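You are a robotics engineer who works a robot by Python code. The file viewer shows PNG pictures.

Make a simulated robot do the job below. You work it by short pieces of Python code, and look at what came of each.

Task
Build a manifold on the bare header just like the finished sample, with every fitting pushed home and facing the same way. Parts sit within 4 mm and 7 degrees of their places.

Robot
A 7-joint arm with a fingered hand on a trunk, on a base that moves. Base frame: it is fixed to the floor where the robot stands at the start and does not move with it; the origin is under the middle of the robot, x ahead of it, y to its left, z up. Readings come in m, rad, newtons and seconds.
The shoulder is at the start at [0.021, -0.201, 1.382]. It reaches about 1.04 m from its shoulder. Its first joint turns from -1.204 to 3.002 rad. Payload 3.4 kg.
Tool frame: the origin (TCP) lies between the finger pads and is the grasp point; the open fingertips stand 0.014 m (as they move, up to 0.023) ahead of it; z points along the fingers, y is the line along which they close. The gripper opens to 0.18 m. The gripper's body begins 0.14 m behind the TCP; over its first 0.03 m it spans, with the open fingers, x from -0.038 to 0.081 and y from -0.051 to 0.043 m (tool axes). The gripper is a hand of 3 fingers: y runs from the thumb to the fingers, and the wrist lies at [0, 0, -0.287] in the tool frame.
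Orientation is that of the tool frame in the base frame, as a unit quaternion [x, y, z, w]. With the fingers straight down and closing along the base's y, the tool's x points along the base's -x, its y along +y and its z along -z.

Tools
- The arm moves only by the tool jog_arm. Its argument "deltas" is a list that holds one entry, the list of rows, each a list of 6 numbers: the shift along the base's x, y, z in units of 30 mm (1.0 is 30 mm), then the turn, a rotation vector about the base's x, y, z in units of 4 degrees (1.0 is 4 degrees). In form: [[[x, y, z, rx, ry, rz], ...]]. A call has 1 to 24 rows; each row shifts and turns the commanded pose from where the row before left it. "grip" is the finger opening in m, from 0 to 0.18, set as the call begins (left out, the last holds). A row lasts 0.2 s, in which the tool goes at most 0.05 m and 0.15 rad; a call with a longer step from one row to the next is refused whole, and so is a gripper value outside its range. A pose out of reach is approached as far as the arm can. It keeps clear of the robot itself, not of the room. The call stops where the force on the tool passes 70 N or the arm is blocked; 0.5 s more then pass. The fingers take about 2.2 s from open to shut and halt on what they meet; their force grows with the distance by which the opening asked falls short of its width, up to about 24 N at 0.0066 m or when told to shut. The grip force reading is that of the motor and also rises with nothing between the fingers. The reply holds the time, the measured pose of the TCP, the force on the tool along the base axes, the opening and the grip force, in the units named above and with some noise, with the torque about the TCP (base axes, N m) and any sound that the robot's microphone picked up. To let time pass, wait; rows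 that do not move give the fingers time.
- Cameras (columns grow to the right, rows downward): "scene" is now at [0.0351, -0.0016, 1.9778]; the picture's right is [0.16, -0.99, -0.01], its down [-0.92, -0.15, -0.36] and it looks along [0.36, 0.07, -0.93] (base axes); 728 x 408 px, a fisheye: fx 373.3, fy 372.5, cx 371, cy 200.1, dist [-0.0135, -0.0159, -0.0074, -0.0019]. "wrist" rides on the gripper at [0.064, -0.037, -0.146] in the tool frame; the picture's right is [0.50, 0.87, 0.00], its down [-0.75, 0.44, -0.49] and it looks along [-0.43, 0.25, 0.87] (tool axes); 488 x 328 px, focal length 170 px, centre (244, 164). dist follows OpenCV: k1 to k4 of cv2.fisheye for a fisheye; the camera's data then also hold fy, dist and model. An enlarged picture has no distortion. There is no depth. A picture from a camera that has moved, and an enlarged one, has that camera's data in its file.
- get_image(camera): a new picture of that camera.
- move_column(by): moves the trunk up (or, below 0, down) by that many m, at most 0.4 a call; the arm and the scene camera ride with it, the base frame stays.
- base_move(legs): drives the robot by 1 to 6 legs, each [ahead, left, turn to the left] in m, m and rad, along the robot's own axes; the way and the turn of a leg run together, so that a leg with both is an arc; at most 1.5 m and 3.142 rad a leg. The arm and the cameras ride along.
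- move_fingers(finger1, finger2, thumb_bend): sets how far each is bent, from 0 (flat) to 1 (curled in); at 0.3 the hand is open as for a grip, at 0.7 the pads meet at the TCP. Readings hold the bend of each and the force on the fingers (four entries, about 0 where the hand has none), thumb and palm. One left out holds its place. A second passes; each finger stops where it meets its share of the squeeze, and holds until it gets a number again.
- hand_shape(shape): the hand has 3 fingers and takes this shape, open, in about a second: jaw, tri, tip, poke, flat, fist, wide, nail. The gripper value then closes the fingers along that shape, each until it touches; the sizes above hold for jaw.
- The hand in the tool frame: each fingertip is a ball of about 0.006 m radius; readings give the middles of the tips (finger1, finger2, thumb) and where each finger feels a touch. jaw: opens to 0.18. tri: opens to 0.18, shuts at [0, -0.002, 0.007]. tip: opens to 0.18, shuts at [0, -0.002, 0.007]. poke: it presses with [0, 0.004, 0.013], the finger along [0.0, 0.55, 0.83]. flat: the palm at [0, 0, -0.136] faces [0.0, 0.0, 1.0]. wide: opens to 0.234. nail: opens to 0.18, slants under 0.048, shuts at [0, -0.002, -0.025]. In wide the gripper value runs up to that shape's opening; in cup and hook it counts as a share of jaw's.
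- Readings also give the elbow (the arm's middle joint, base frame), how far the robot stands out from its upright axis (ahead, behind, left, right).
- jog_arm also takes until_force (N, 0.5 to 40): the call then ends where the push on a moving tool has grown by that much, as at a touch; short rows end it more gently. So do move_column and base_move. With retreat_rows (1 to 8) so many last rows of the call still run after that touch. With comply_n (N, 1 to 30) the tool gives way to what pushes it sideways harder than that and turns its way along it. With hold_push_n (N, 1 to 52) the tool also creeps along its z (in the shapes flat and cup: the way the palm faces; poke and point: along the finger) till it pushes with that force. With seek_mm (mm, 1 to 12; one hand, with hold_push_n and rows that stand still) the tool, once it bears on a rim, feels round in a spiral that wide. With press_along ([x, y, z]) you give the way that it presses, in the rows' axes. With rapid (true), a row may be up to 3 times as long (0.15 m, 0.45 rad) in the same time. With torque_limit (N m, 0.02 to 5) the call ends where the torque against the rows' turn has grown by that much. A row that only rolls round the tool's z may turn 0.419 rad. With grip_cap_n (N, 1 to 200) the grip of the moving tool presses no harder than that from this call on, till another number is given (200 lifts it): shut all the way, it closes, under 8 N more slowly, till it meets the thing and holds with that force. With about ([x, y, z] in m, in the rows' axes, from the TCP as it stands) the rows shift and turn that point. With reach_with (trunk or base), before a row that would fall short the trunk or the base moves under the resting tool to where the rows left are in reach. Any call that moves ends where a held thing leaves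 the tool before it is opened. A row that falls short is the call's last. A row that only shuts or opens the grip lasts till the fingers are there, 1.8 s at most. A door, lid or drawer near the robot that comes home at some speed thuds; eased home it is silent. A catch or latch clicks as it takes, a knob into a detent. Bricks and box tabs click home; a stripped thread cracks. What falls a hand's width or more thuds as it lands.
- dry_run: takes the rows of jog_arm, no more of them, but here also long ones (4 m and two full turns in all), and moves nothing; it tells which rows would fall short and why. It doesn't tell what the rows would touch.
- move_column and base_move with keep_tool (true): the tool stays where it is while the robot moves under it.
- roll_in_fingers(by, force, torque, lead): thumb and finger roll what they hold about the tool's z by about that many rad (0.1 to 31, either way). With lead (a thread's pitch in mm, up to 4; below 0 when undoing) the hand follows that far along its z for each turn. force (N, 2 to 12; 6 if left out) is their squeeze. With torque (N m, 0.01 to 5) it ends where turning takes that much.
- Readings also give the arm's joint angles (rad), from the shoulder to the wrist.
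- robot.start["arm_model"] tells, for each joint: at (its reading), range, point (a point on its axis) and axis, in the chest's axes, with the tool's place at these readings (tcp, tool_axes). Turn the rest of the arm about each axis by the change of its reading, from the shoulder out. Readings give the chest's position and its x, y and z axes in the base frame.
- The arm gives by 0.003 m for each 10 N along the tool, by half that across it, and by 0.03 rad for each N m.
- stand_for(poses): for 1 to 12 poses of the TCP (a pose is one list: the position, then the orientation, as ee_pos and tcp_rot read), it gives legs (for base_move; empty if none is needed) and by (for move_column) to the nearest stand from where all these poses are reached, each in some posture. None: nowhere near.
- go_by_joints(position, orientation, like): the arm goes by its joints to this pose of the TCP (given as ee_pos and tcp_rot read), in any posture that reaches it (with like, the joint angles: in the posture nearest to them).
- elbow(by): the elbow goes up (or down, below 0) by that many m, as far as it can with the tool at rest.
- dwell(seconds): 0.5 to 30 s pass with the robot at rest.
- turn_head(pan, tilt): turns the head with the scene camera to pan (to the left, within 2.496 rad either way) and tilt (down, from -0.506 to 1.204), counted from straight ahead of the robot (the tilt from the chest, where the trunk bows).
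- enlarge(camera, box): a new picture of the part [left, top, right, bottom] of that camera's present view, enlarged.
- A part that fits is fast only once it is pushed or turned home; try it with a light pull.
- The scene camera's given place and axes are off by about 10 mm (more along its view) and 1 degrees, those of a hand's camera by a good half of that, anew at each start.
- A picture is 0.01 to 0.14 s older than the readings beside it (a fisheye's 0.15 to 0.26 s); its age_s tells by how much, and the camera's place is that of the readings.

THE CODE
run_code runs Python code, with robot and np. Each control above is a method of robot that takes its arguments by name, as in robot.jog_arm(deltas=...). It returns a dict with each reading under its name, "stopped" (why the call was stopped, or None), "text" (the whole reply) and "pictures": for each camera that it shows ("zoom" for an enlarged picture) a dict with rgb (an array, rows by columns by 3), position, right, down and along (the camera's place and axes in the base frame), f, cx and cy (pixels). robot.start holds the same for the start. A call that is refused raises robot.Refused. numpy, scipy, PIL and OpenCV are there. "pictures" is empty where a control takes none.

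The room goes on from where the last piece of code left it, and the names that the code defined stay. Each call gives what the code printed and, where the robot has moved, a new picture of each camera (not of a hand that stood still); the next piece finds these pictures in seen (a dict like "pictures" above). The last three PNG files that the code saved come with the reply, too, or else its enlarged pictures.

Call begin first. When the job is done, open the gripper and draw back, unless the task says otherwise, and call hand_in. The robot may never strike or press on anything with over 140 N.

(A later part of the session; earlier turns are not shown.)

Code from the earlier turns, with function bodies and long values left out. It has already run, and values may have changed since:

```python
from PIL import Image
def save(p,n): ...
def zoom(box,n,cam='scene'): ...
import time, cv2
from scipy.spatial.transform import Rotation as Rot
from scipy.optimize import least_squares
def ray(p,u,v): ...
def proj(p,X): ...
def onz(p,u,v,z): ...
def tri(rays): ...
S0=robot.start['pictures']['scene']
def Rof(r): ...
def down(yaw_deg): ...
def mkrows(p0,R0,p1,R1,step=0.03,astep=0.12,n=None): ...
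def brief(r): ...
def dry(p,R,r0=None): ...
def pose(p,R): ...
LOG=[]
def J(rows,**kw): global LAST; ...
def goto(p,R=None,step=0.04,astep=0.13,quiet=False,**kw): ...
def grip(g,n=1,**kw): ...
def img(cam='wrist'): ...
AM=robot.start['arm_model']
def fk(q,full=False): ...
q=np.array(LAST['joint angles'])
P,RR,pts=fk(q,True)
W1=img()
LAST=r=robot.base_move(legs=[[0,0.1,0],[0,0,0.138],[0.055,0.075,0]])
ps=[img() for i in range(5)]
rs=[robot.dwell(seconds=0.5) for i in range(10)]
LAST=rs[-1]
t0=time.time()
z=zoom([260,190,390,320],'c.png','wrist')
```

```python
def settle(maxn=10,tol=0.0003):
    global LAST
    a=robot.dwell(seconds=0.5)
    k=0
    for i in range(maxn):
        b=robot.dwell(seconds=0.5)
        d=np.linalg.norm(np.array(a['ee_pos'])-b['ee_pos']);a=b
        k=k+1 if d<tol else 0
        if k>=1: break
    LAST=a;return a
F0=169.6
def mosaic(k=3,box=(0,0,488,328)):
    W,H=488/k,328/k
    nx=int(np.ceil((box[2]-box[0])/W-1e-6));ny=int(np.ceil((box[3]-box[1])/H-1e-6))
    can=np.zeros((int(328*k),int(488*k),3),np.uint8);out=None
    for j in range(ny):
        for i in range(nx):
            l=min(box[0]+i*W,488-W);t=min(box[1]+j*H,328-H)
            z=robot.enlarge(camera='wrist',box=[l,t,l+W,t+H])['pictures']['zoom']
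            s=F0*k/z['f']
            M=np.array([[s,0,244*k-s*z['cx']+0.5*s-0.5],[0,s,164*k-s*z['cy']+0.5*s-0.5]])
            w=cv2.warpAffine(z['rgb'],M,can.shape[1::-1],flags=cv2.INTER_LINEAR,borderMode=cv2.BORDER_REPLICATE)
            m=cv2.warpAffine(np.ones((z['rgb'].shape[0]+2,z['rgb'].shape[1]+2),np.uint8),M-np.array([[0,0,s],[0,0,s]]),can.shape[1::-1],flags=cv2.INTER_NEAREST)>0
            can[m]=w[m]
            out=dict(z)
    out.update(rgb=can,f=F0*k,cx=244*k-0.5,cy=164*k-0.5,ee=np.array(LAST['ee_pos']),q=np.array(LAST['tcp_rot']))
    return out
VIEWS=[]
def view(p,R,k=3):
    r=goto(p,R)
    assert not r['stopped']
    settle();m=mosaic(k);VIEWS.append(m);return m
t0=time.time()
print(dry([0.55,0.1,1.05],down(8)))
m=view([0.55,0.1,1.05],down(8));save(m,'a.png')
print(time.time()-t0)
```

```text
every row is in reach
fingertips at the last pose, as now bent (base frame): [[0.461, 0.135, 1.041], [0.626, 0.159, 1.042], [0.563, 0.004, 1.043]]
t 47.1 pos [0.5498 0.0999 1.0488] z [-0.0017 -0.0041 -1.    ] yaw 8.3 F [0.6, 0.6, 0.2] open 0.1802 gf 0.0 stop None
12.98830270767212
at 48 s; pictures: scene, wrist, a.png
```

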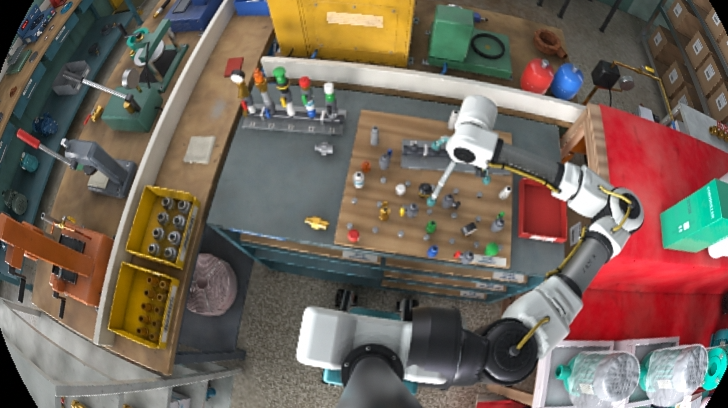

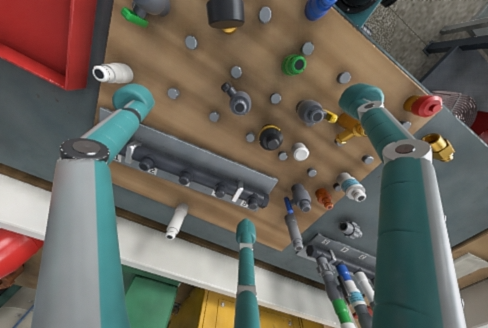

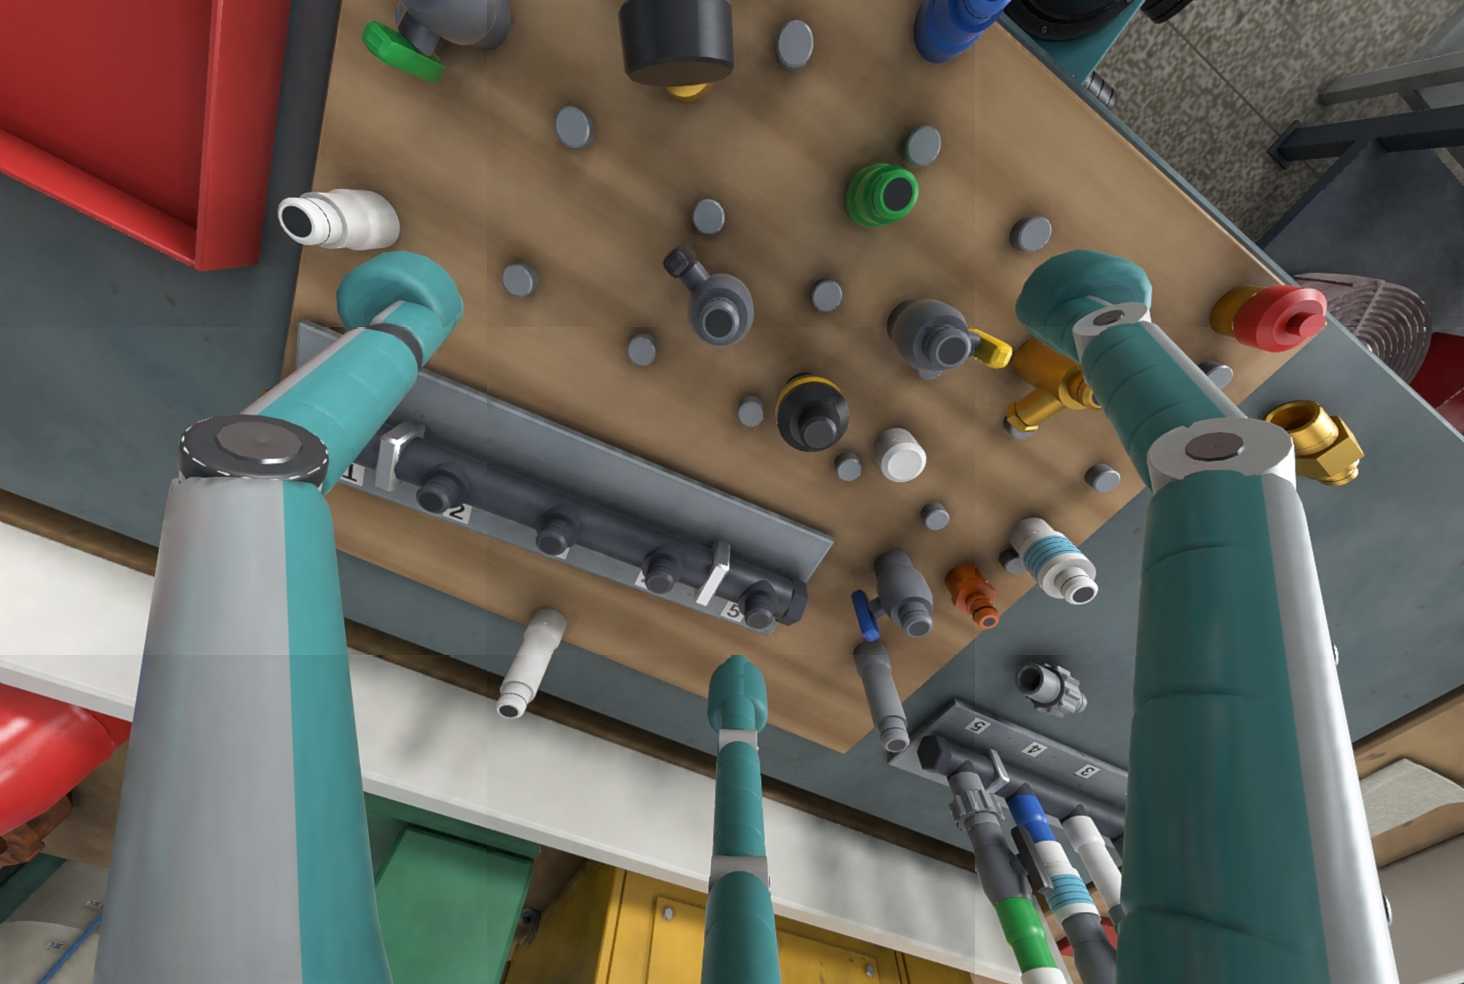

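```python
for i,(p,y) in enumerate([([0.52,0.1,1.06],90),([0.62,0.12,1.06],160),([0.6,0.0,1.06],-20)]):
    print(dry(p,down(y)))
m=view([0.52,0.12,1.06],down(90));save(m,'a.png')
print(LAST['joint angles'])
m=view([0.62,0.12,1.06],down(160));save(m,'b.png')
print(LAST['joint angles'])
```

```text
every row is in reach
fingertips at the last pose, as now bent (base frame): [[0.472, 0.017, 1.053], [0.472, 0.184, 1.053], [0.616, 0.1, 1.054]]
every row is in reach
fingertips at the last pose, as now bent (base frame): [[0.681, 0.047, 1.053], [0.524, 0.104, 1.053], [0.653, 0.21, 1.054]]
every row is in reach
fingertips at the last pose, as now bent (base frame): [[0.538, 0.074, 1.053], [0.695, 0.016, 1.053], [0.567, -0.09, 1.054]]
t 50.9 pos [0.5191 0.1208 1.0603] z [-0.0028  0.     -1.    ] yaw 89.8 F [-0.5, 0.9, -0.2] open 0.1802 gf 0.0 stop None
[1.529, 0.81, -1.62, 2.229, 1.497, -1.529, -1.583]
t 54.4 pos [0.6169 0.1186 1.0609] z [ 0. -0. -1.] yaw 157.6 F [0.8, 0.5, 0.6] open 0.1802 gf 0.1 stop None
[1.587, 0.716, -1.667, 1.906, 1.546, -1.487, -2.995]
at 55 s; pictures: scene, wrist, a.png, b.png
```

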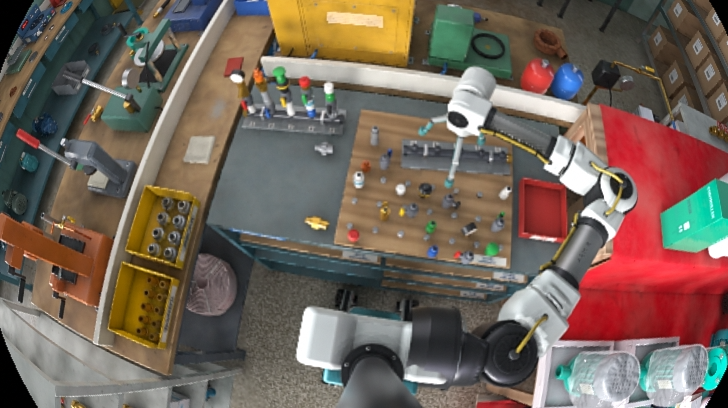

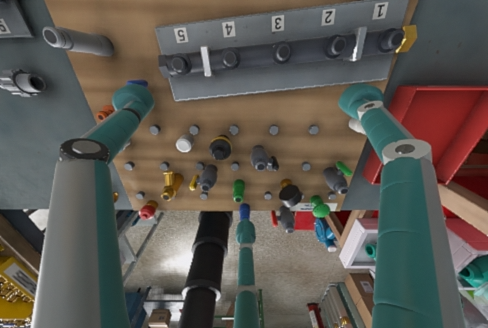

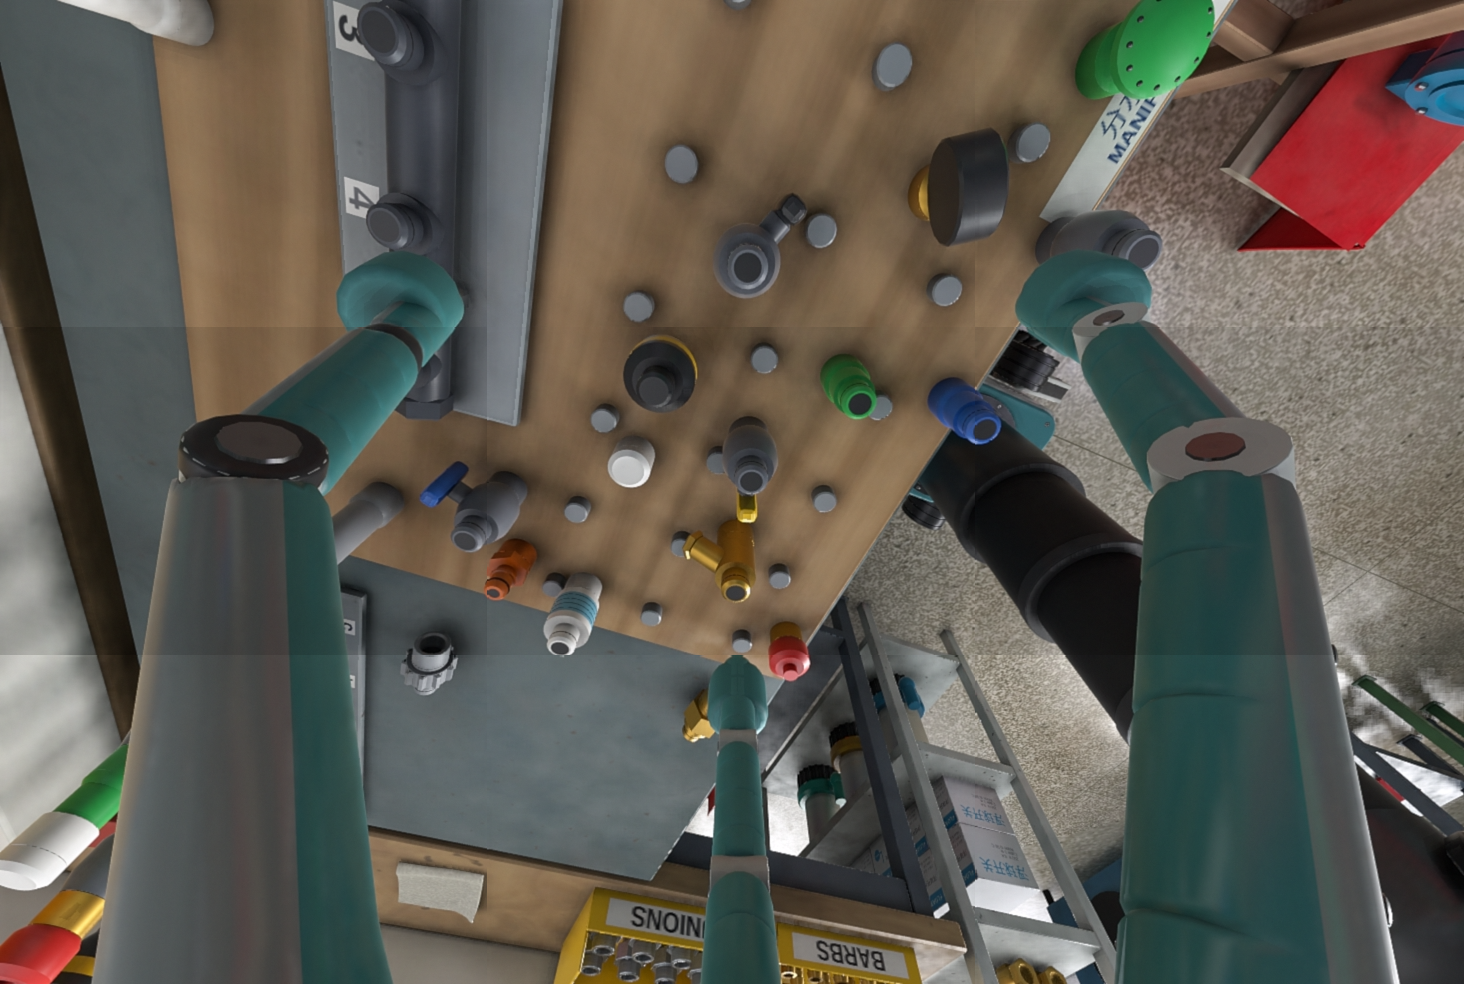

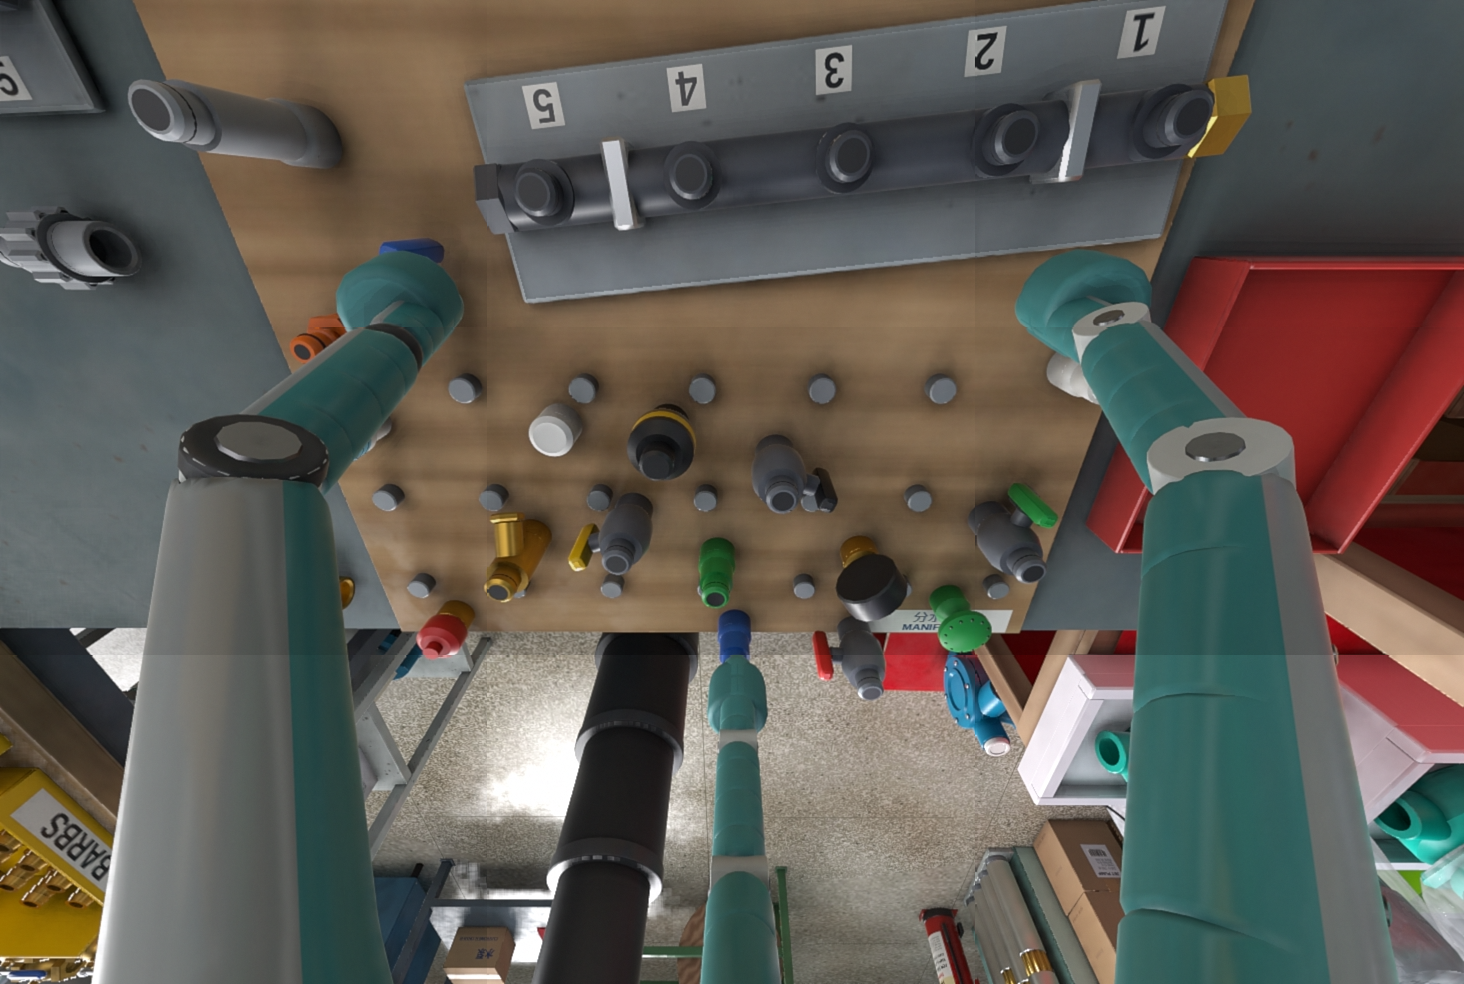

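```python
goto([0.56,0.1,1.08],down(40))
m=view([0.56,0.1,1.06],down(-60));save(m,'a.png')
print(LAST['joint angles'])
m=view([0.52,0.0,1.06],down(-140));save(m,'b.png')
print(LAST['joint angles'])
goto([0.54,0.05,1.08],down(-60))
Rt=Rot.from_euler('y',-20,degrees=True)*down(-30)
print(dry([0.62,0.15,1.06],Rt))
m=view([0.62,0.15,1.06],Rt);save(m,'c.png')
print(LAST['joint angles'])
```

```text
t 59.2 pos [0.5596 0.0989 1.0801] z [-0.0033  0.0031 -1.    ] yaw 40.2 F [0.3, 0.1, -0.2] open 0.1802 gf 0.1 stop None
t 62.5 pos [0.5609 0.1    1.0593] z [-0.0095 -0.0084 -0.9999] yaw -60.0 F [-0.1, 0.6, 0.4] open 0.1802 gf 0.0 stop None
[1.452, 0.813, -1.578, 2.103, 1.454, -1.543, 0.904]
t 68.4 pos [0.5194 0.0009 1.0597] z [-0.0026  0.0012 -1.    ] yaw -139.7 F [-0.2, -0.7, -0.4] open 0.1802 gf 0.0 stop None
[1.417, 1.108, -1.527, 2.293, 1.456, -1.55, 2.187]
t 72.2 pos [0.54   0.051  1.0797] z [ 0.002   0.0035 -1.    ] yaw -60.4 F [1.0, 0.5, 0.2] open 0.1802 gf 0.1 stop None
every row is in reach
fingertips at the last pose, as now bent (base frame): [[0.578, 0.232, 1.036], [0.714, 0.149, 1.086], [0.577, 0.066, 1.037]]
t 73.8 pos [0.6203 0.1478 1.0605] z [ 0.3398 -0.0034 -0.9405] yaw -28.5 F [-0.2, -0.3, 0.7] open 0.1802 gf 0.1 stop None
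[1.443, 0.733, -1.648, 2.161, 1.047, -1.497, 0.552]
at 75 s; hardest press of base, trunk or arm so far: 77 N; pictures: scene, wrist, a.png, b.png, c.png
```

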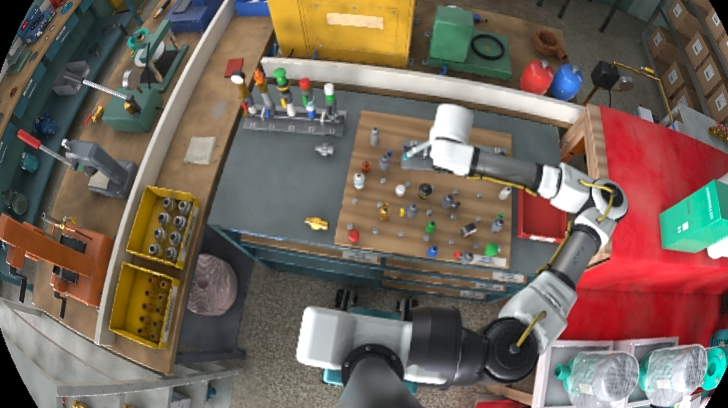

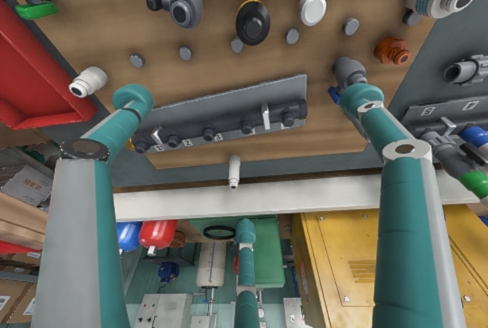

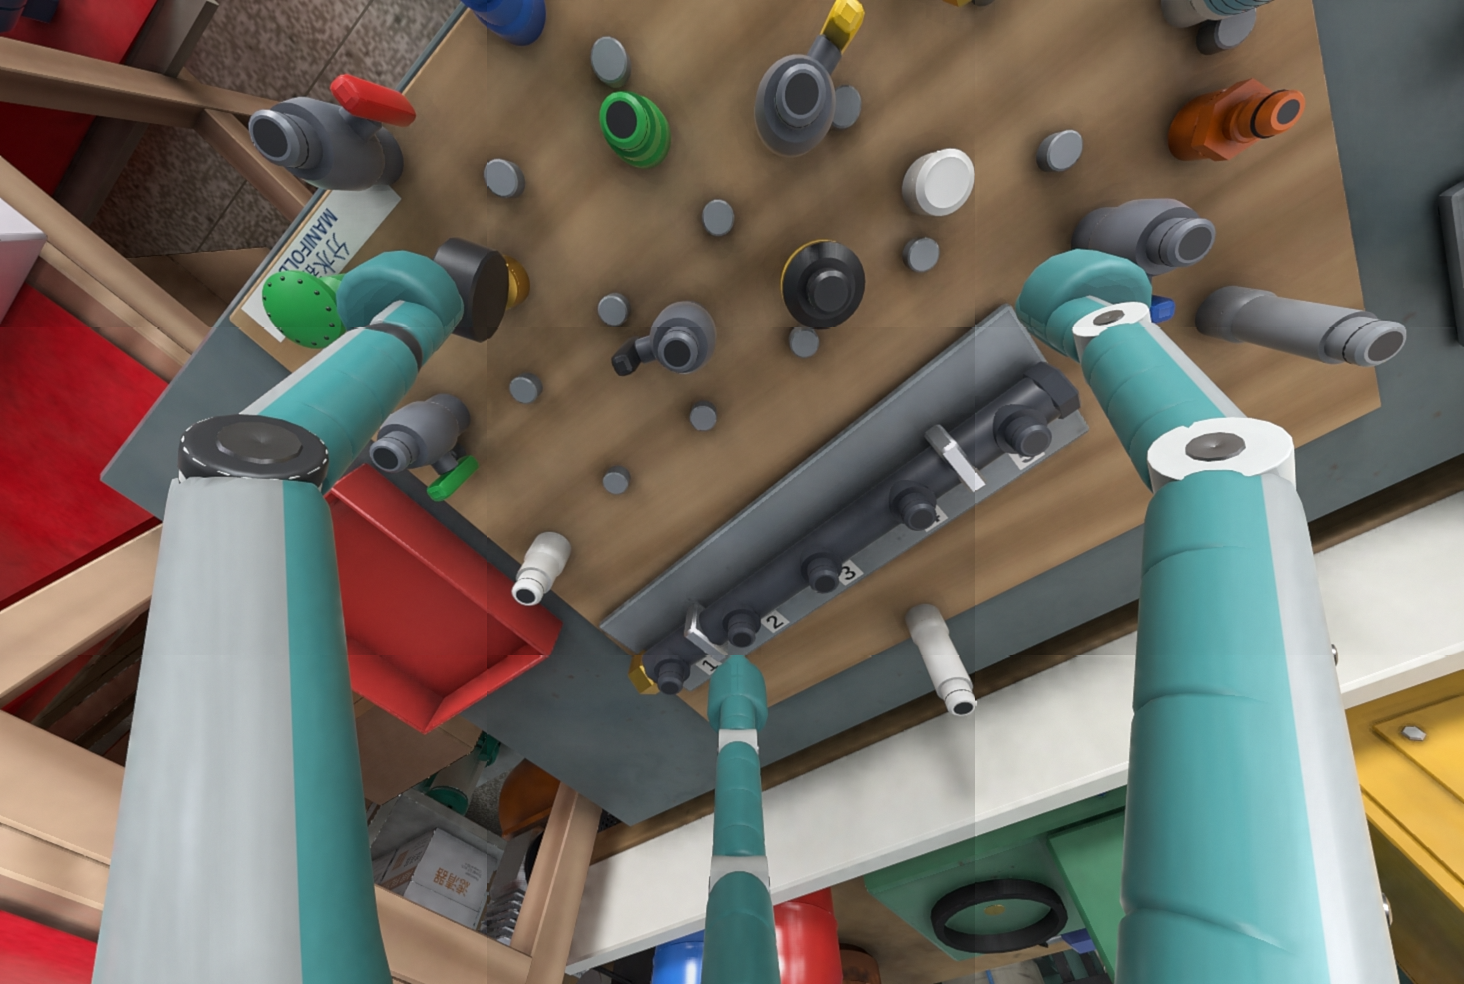

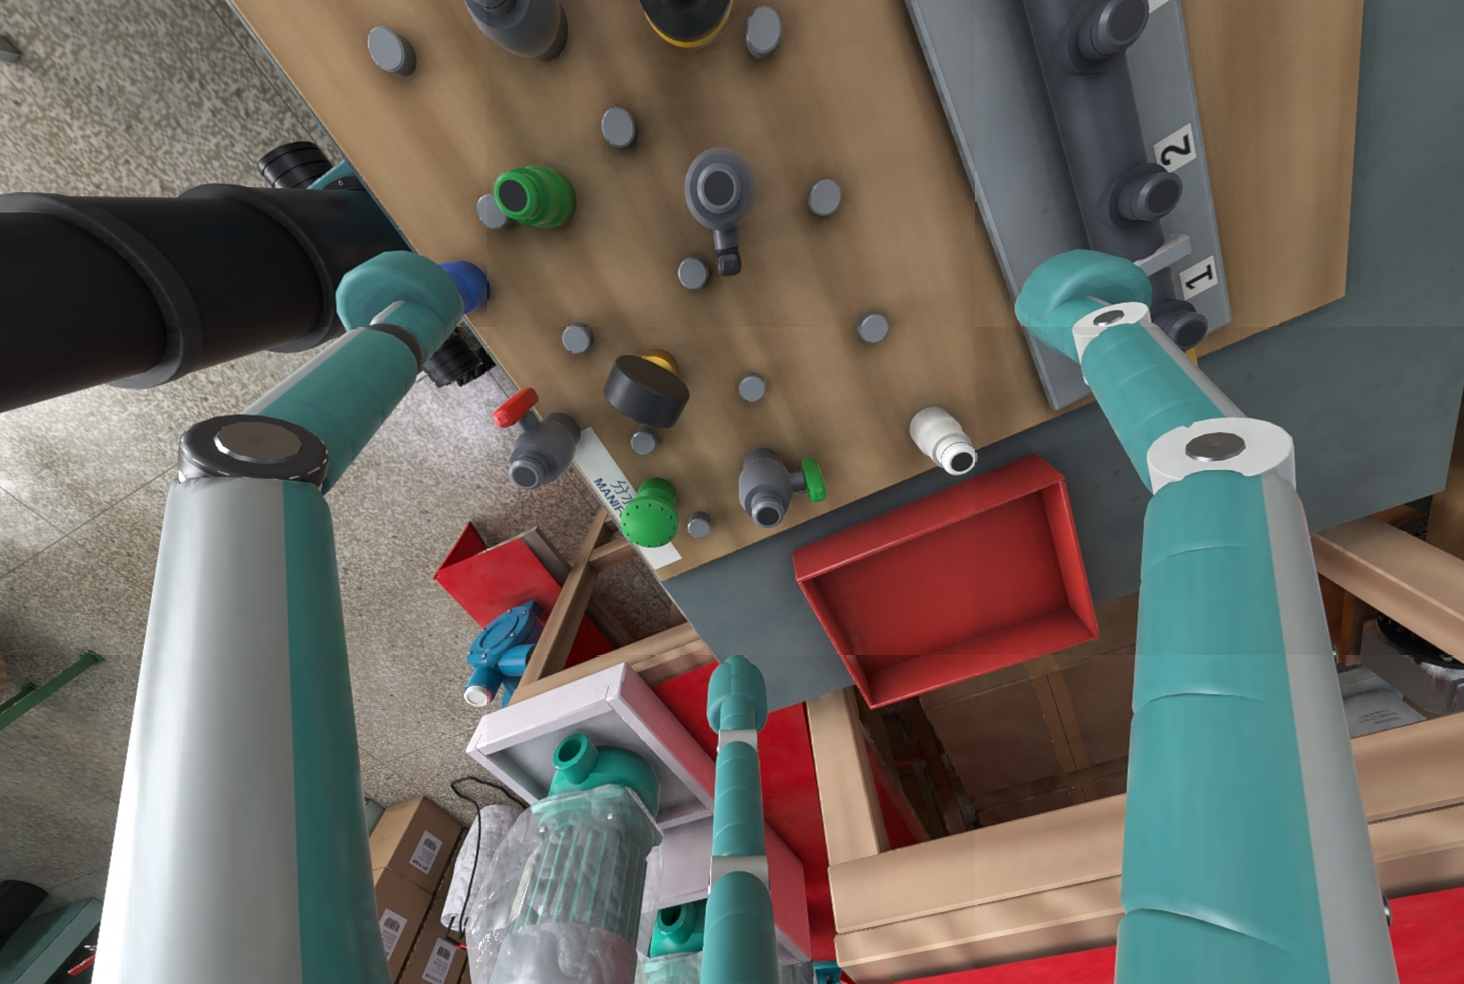

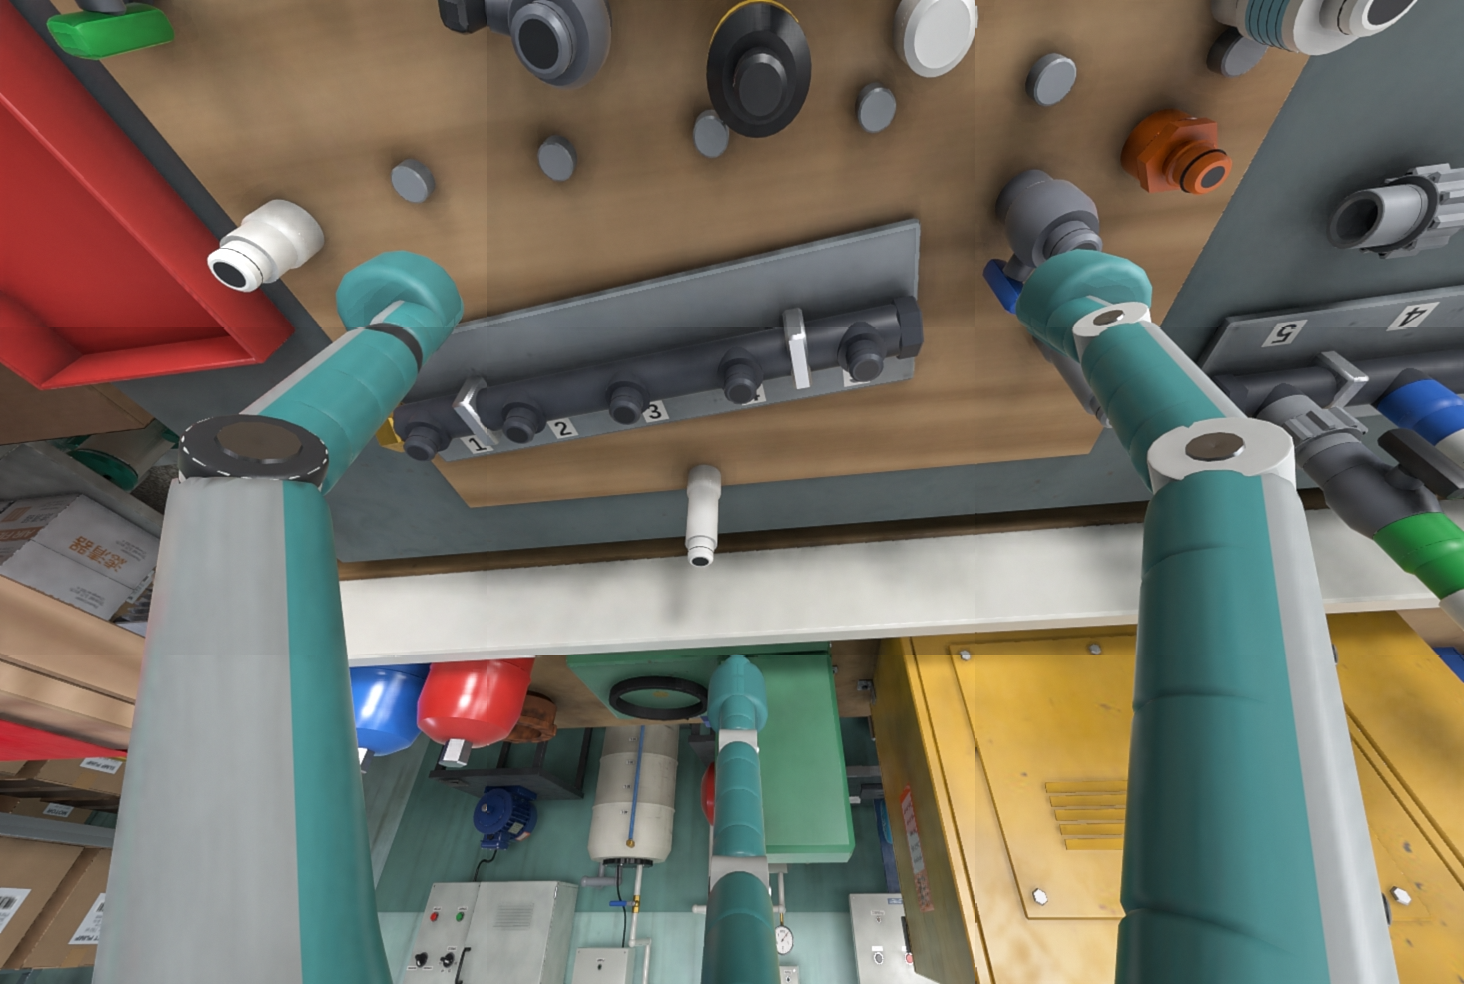

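```python
print(LAST['text'])
print(robot.dwell(seconds=0.5)['text'])
z=zoom([290,240,450,340],'a.png')
z=zoom([480,90,728,340],'b.png')
print({a:b for a,b in z.items() if a!='rgb'})
S1=img('scene')
print(tri([ray(VIEWS[4],832,868),ray(S0,519,62)]))
for v in VIEWS: print(v['ee'])
```

```text
t: 74.8
ee_pos: [0.6206, 0.1475, 1.0604]
tcp_rot: [0.255, 0.951, 0.045, 0.167]
wrist_force: [0.3, 0.2, 0.5]
mean force: [0.12, 0.15, 0.14]
ft_torque: [0.02, -0.01, -0.02]
opening: 0.1802
gripper_force: 0.1
shape: jaw
bend: [0.3, 0.3, 0.29]
finger forces: [0.0, 0.0, 0.0, 0.1, 0.1, 0.0]
fingertips: [[0.0832, 0.0479, 0.0083], [-0.0848, 0.0474, 0.0089], [0.0008, -0.096, 0.007]]
joint angles: [1.443, 0.733, -1.648, 2.161, 1.047, -1.497, 0.552]
elbow: [0.4266, -0.2045, 1.3431]
trunk travel left (down, up): [-0.492, 0.051]
robot x, y, heading: [0.0419, 0.1881, 0.136]
stands out: [0.668, 0.283, 0.268, 0.51]
chest position: [0.0503, 0.1802, 1.3854]
chest axes: [[0.9909, 0.1347, -0.0043], [-0.1347, 0.9909, 0.0038], [0.0048, -0.0032, 1.0]]
head pan, tilt: [0.166, 1.201]
hardest press of base, trunk or arm so far: 77 N
stops so far: 1
t: 75.3
ee_pos: [0.6206, 0.1475, 1.0604]
tcp_rot: [0.255, 0.951, 0.045, 0.167]
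wrist_force: [-0.7, -0.5, 0.1]
mean force: [-0.12, 0.73, -0.34]
ft_torque: [-0.02, 0.0, 0.01]
opening: 0.1802
gripper_force: 0.0
shape: jaw
bend: [0.3, 0.3, 0.29]
finger forces: [0.0, 0.0, 0.1, 0.0, 0.0, 0.0]
fingertips: [[0.0832, 0.0479, 0.0083], [-0.0848, 0.0474, 0.0089], [0.0008, -0.096, 0.007]]
joint angles: [1.443, 0.733, -1.648, 2.161, 1.047, -1.497, 0.552]
elbow: [0.4266, -0.2045, 1.3431]
trunk travel left (down, up): [-0.492, 0.051]
robot x, y, heading: [0.0419, 0.1881, 0.136]
stands out: [0.668, 0.283, 0.268, 0.509]
chest position: [0.0504, 0.1802, 1.3854]
chest axes: [[0.9909, 0.1347, -0.0043], [-0.1346, 0.9909, 0.0038], [0.0048, -0.0032, 1.0]]
head pan, tilt: [0.166, 1.201]
hardest press of base, trunk or arm so far: 77 N
stops so far: 1
{'position': array([0.0815, 0.1918, 1.9817]), 'right': array([ 0.2957, -0.9553, -0.0042]), 'down': array([-0.8915, -0.2744, -0.3604]), 'along': array([ 0.3431,  0.1103, -0.9328]), 'f': 496.8, 'cx': -149.7, 'cy': 319.5, 'age_s': 0.19}
(array([ 0.5969, -0.1831,  1.2362]), [0.15767012459239613, 0.15767012459239635])
[0.5497 0.0996 1.0485]
[0.5189 0.1206 1.0602]
[0.6172 0.1186 1.0605]
[0.561  0.1001 1.0479]
[0.5195 0.0006 1.0598]
[0.6206 0.1475 1.0604]
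at 75 s; hardest press of base, trunk or arm so far: 77 N; pictures: scene, wrist, a.png, b.png
```

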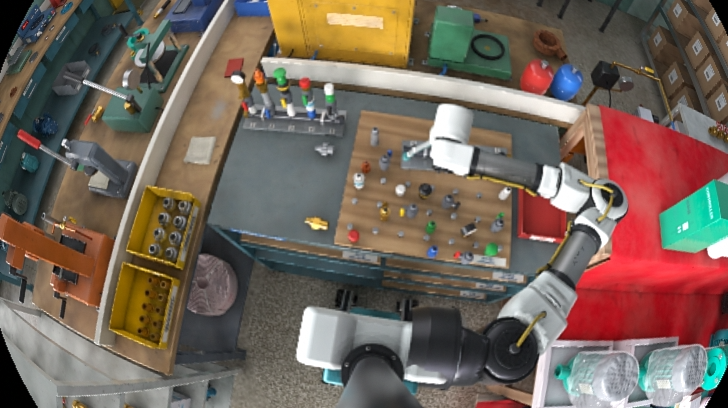

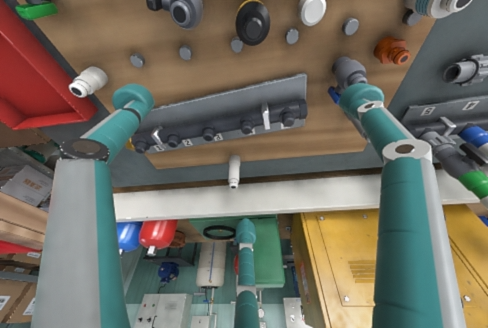

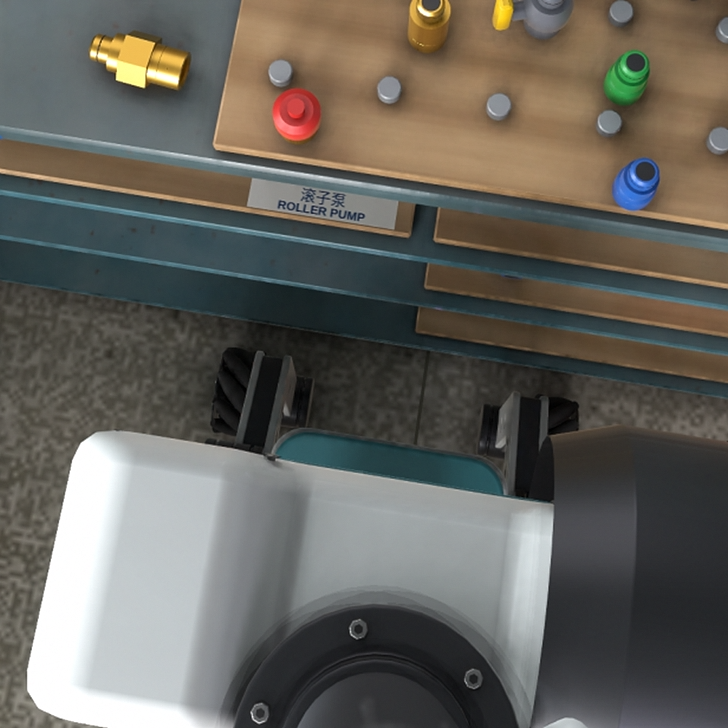

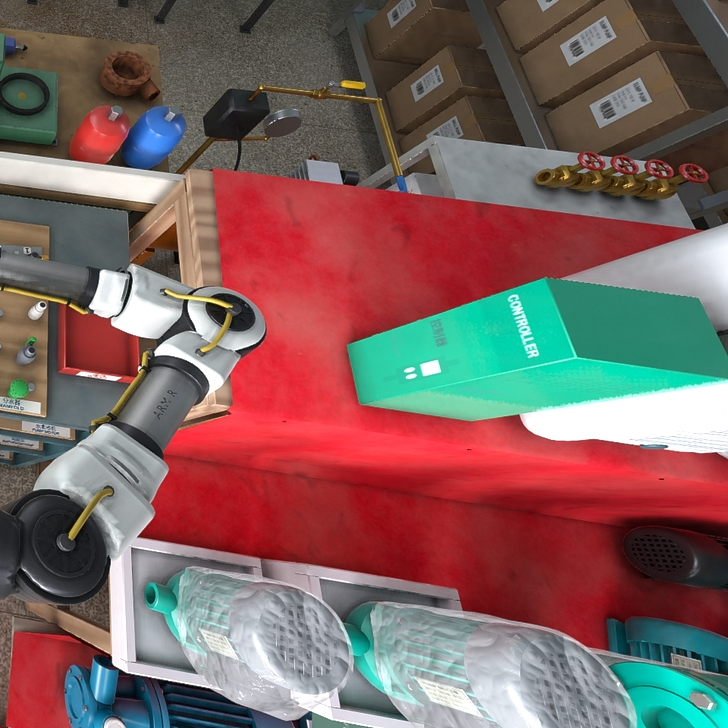

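```python
for v in VIEWS:
    R=Rot.from_quat(v['q']).as_matrix()
    print(v['ee'],R[:,2],'yaw %.2f'%np.degrees(np.arctan2(-R[0,1],R[1,1])),R.T@(v['position']-v['ee']),R.T@v['along'],R.T@v['right'])
# logging wrapper
class RB:
    def __getattr__(s,n):
        f=getattr(robot,n)
        def g(**kw):
            global LAST
            r=f(**kw)
            if n not in('enlarge','get_image','dry_run','stand_for'):
                LOG.append((n,kw,{k:v for k,v in r.items() if k!='pictures'}));LAST=r
                if r['stopped']: print('!!',n,'stopped:',r['stopped'])
                known=('t:','ee_pos','tcp_rot','wrist_force','mean force','ft_torque','opening','gripper_force','shape','bend','finger forces','fingertips','joint angles','elbow','trunk travel','robot x','stands out','chest','head pan','joints allow')
                for l in r['text'].split('\n'):
                    if not l.startswith(known) and l not in SEENL:
                        print('  >>',l)
                        if l.startswith(('hardest','stops so')): SEENL.add(l)
            return r
        return g
SEENL=set();rb=RB()
def J(rows,**kw): return rb.jog_arm(deltas=[rows],**kw)
def settle(maxn=10,tol=0.0003):
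    a=rb.dwell(seconds=0.5)
    for i in range(maxn):
        b=rb.dwell(seconds=0.5)
        d=np.linalg.norm(np.array(a['ee_pos'])-b['ee_pos']);a=b
        if d<tol: break
    return a
for q in ([1.452, 0.813, -1.578, 2.103, 1.454, -1.543, 0.904],[1.417, 1.108, -1.527, 2.293, 1.456, -1.55, 2.187]):
    P,RR,pts=fk(q,True);C=np.array(LAST['chest axes']).T
    print(pts@C.T+LAST['chest position'],C@P+LAST['chest position'])
```

```text
[0.5497 0.0996 1.0485] [ 0.0024 -0.0058 -1.    ] yaw 8.26 [ 0.0642 -0.0361 -0.1472] [-0.4249  0.245   0.8715] [ 0.4987  0.8668 -0.0006]
[0.5189 0.1206 1.0602] [-0.0028  0.     -1.    ] yaw 89.84 [ 0.0637 -0.0373 -0.1459] [-0.4262  0.2452  0.8707] [0.4992 0.8665 0.0002]
[0.6172 0.1186 1.0605] [ 0. -0. -1.] yaw 157.51 [ 0.0627 -0.0366 -0.1449] [-0.4258  0.247   0.8704] [0.5024 0.8646 0.0004]
[0.561  0.1001 1.0479] [-0.0067 -0.0077 -0.9999] yaw -60.00 [ 0.0656 -0.0371 -0.1451] [-0.4262  0.2454  0.8706] [0.499  0.8665 0.0001]
[0.5195 0.0006 1.0598] [-0.0026  0.0012 -1.    ] yaw -139.65 [ 0.0643 -0.0385 -0.1458] [-0.4265  0.2464  0.8703] [ 0.4998  0.8662 -0.0003]
[0.6206 0.1475 1.0604] [ 0.3408  0.0004 -0.9401] yaw -28.51 [ 0.0651 -0.036  -0.1461] [-0.4253  0.2461  0.871 ] [ 0.5007  0.8656 -0.    ]
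[[ 0.0838  0.0658  1.3862]
 [ 0.0939 -0.0085  1.3863]
 [ 0.1833 -0.081   1.3769]
 [ 0.4117 -0.225   1.3518]
 [ 0.4594 -0.1174  1.3432]
 [ 0.5595  0.112   1.3328]
 [ 0.5592  0.1113  1.2779]] [0.558  0.1082 1.0457]
[[ 0.0838  0.0658  1.3862]
 [ 0.0939 -0.0085  1.3863]
 [ 0.1583 -0.104   1.3785]
 [ 0.3349 -0.3087  1.3572]
 [ 0.394  -0.2067  1.3503]
 [ 0.5182  0.0107  1.3434]
 [ 0.518   0.0104  1.2885]] [0.5175 0.0087 1.0563]
at 75 s; hardest press of base, trunk or arm so far: 77 N; pictures: none, as the robot has not moved
```

```python
OBS=[
dict(wshort=(297,221),gcoup=(898,191),kvalve=(718,321),yvalve=(951,351),reg=(819,432),wcap=(903,460),filt=(1083,594),orange=(988,622),bvalve=(917,628),glong=(897,746),wlong=(509,711),h2=(433,499),h3=(552,541),h4=(659,579),h5=(759,616)),
dict(kvalve=(747,265),gcoup=(858,404),bcoup=(985,429),yvalve=(750,480),reg=(653,390),wcap=(630,467),strain=(736,592),filt=(560,647),orange=(495,591),bvalve=(467,538),rvalve=(1144,249),h3=(378,33),h4=(387,222)),
dict(glong=(150,108),h5=(535,188),h4=(688,175),h3=(850,156),h2=(1016,133),h1=(1192,112),orange=(303,349),wcap=(551,435),reg=(656,464),kvalve=(783,500),yvalve=(617,563),strain=(497,592),gcoup=(714,600),gvalve=(1031,572),rvalve=(870,692)),
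dict(rvalve=(268,137),gcoup=(620,117),yvalve=(801,90),wcap=(944,182),orange=(1288,111),bvalve=(1194,242),glong=(1384,346),reg=(826,289),kvalve=(677,353),gvalve=(384,457),wshort=(526,595),wlong=(963,708),h1=(669,684),h2=(739,635),h3=(822,578),h4=(920,514),h5=(1032,440)),
dict(gcoup=(512,195),kvalve=(717,187),rvalve=(524,476),gvalve=(767,515),wshort=(961,461),h3=(1126,18),h2=(1162,193),h1=(1190,329)),
dict(kvalve=(538,42),reg=(760,87),wshort=(229,275),orange=(1212,177),wlong=(700,561),h1=(419,449),h2=(518,431),h3=(625,409),h4=(739,389),h5=(866,367))]
def camR(p):
    M=np.stack([p['right'],p['down'],p['along']],1);u,s,vt=np.linalg.svd(M);return u@vt
def corr(p,c,d=None):
    R=camR(p);q=dict(p)
    pos=np.array(p['position'])+R@c[:3];R2=R@Rot.from_rotvec(c[3:6]).as_matrix()
    if d is not None:
        pos=pos+d[:3];R2=Rot.from_rotvec(d[3:]).as_matrix()@R2
    q.update(position=pos,right=R2[:,0],down=R2[:,1],along=R2[:,2],f=p['f']*(1+c[6]))
    return q
def bundle(VS,OB,sp=0.0006,sr=0.001,spx=0.7,c0=None,fix=False):
    names=sorted({n for o in OB for n in o if sum(n in oo for oo in OB)>=2})
    c0=np.zeros(7) if c0 is None else c0
    X0=np.array([tri([ray(corr(v,c0),*o[n]) for v,o in zip(VS,OB) if n in o])[0] for n in names])
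    nv=len(VS)
    def res(x):
        c=x[:7];D=x[7:7+6*nv].reshape(nv,6);X=x[7+6*nv:].reshape(-1,3);out=[]
        for v,o,d in zip(VS,OB,D):
            q=corr(v,c,d);ns=[n for n in o if n in names]
            out.append(((proj(q,X[[names.index(n) for n in ns]])-np.array([o[n] for n in ns]))/spx).ravel())
        out+= [(D[:,:3]/sp).ravel(),(D[:,3:]/sr).ravel(),(c-c0)/(np.array([.01]*3+[.02]*3+[.01])*(1e-3 if fix else 1))]
        return np.concatenate(out)
    s=least_squares(res,np.concatenate([c0,np.zeros(6*nv),X0.ravel()]),loss='soft_l1',x_scale=1e-3)
    x=s.x;n=sum(2*len([k for k in o if k in names]) for o in OB)
    print('rms px',np.sqrt(np.mean(s.fun[:n]**2))*spx,'c',x[:7]);print(x[7:7+6*nv].reshape(nv,6))
    print('sd c',np.sqrt(np.diag(np.linalg.inv(s.jac.T@s.jac)))[:7])
    return x[:7],x[7:7+6*nv].reshape(nv,6),dict(zip(names,x[7+6*nv:].reshape(-1,3)))
CAL,DV,PT=bundle(VIEWS,OBS)
for n in PT: print(n,PT[n])
```

```text
rms px 0.9524615514369155 c [-0.0011  0.0001  0.0048  0.0006 -0.0019 -0.0069 -0.0014]
[[ 0.0001  0.0002 -0.0002 -0.0015  0.      0.0002]
 [-0.0006  0.0002 -0.0007  0.0008  0.0005 -0.0014]
 [ 0.0004 -0.      0.0007 -0.0004 -0.0003  0.0001]
 [-0.0003 -0.0002  0.0008  0.0005  0.      0.0006]
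 [ 0.0002  0.0001 -0.0005  0.0001  0.0002 -0.0005]
 [ 0.     -0.0003  0.0001 -0.0001 -0.0003  0.0004]]
sd c [0.0005 0.0014 0.0022 0.0016 0.0026 0.0038 0.0037]
bvalve [0.6105 0.3056 0.9353]
filt [0.5243 0.3617 0.9391]
gcoup [0.4441 0.1087 0.9251]
glong [0.6878 0.3596 0.9568]
gvalve [ 0.506  -0.0933  0.9371]
h1 [ 0.7503 -0.0664  0.9225]
h2 [0.7322 0.0075 0.9231]
h3 [0.7136 0.0797 0.9239]
h4 [0.6962 0.1514 0.9236]
h5 [0.6805 0.2241 0.9223]
kvalve [0.537  0.0787 0.9367]
orange [0.5836 0.3585 0.9164]
reg [0.5492 0.1566 0.9352]
rvalve [ 0.3797 -0.0202  0.9379]
strain [0.44   0.2552 0.938 ]
wcap [0.5389 0.2303 0.8919]
wlong [0.8323 0.1234 0.9583]
wshort [ 0.6252 -0.1001  0.9278]
yvalve [0.476  0.177  0.9383]
at 75 s; hardest press of base, trunk or arm so far: 77 N; pictures: none, as the robot has not moved
```

```python
from scipy.ndimage import map_coordinates, gaussian_filter
def sample(p,X,gray=False):
    uv=proj(p,X.reshape(-1,3)).astype(np.float32).reshape(X.shape[:-1]+(2,))
    return cv2.remap(p['rgb'],uv[...,0],uv[...,1],cv2.INTER_CUBIC)
def ortho(p,c,half=0.016,n=160):
    # picture: up=+x, left=+y
    s=(np.arange(n)-(n-1)/2)*2*half/n
    X=np.stack([c[0]-s[:,None]+0*s[None,:],c[1]-s[None,:]+0*s[:,None],c[2]+np.zeros((n,n))],-1)
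    return sample(p,X)
def circfit(p,c,r0,search=0.002,dr=0.0008,sign=1,fixr=False):
    # sign=1: dark inside, bright outside; -1 opposite; 0 either
    c=np.array(c,float);res=0.0001;half=r0+search+dr+0.002;n=int(2*half/res)
    im=ortho(p,c,n*res/2,n).astype(float)
    g=np.log(im.mean(2)+10);g=gaussian_filter(g,1.5)
    gy,gx=np.gradient(g)
    th=np.linspace(0,2*np.pi,72,endpoint=False);cs,sn=np.cos(th),np.sin(th)
    def score(a,b,r):
        yy=(n-1)/2+a[...,None]+r*sn;xx=(n-1)/2+b[...,None]+r*cs
        v=map_coordinates(gy,[yy,xx],order=1)*sn+map_coordinates(gx,[yy,xx],order=1)*cs
        v=np.abs(v) if sign==0 else v*sign
        return (np.sign(v)*np.sqrt(np.abs(v))).mean(-1)
    best=(-9,)
    k=search/res;A,B=np.meshgrid(np.arange(-k,k+1,2.),np.arange(-k,k+1,2.),indexing='ij')
    for r in ([r0/res] if fixr else np.arange((r0-dr)/res,(r0+dr)/res+.1,2)):
        s=score(A,B,r);i=np.unravel_index(s.argmax(),s.shape)
        if s[i]>best[0]: best=(s[i],A[i],B[i],r)
    _,a,b,r=best
    A,B=np.meshgrid(np.arange(-2,2.1,.25)+a,np.arange(-2,2.1,.25)+b,indexing='ij')
    for r in ([r] if fixr else np.arange(r-2,r+2.1,.5)):
        s=score(A,B,r);i=np.unravel_index(s.argmax(),s.shape)
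        if s[i]>=best[0]: best=(s[i],A[i],B[i],r)
    s,a,b,r=best
    vis=np.ascontiguousarray(im.astype(np.uint8))
    for t in th[::4]: cv2.circle(vis,(int(round((n-1)/2+b+r*np.cos(t))),int(round((n-1)/2+a+r*np.sin(t)))),1,(255,0,255),-1)
    return c+np.array([-a*res,-b*res,0]),r*res,s,vis
def sheet(ims,cols,name,size=110,labels=None):
    rows=(len(ims)+cols-1)//cols;can=np.zeros((rows*size,cols*size,3),np.uint8)
    for i,m in enumerate(ims):
        t=cv2.resize(m,(size,size),interpolation=cv2.INTER_AREA)
        if labels: cv2.putText(t,labels[i],(2,11),0,0.38,(0,255,255),1)
        can[i//cols*size:(i//cols+1)*size,i%cols*size:(i%cols+1)*size]=t
    Image.fromarray(can).save(name)
ims=[];lab=[];OB2=[]
for i,(v,o) in enumerate(zip(VIEWS,OBS)):
    q=corr(v,CAL,DV[i]);o2={}
    for n in o:
        if n not in PT or n=='wcap': continue
        c,r,s,vis=circfit(q,PT[n],0.0045 if n=='orange' else 0.0065,dr=0.0012,search=0.0015)
        ims.append(vis);lab.append('%d%s %.1f %.2f'%(i,n[:4],r*1000,s));o2[n]=(tuple(proj(q,c)[0]),r,s)
    OB2.append(o2)
sheet(ims,12,'a.png',labels=lab)
```

```text
at 75 s; hardest press of base, trunk or arm so far: 77 N; pictures: a.png
```

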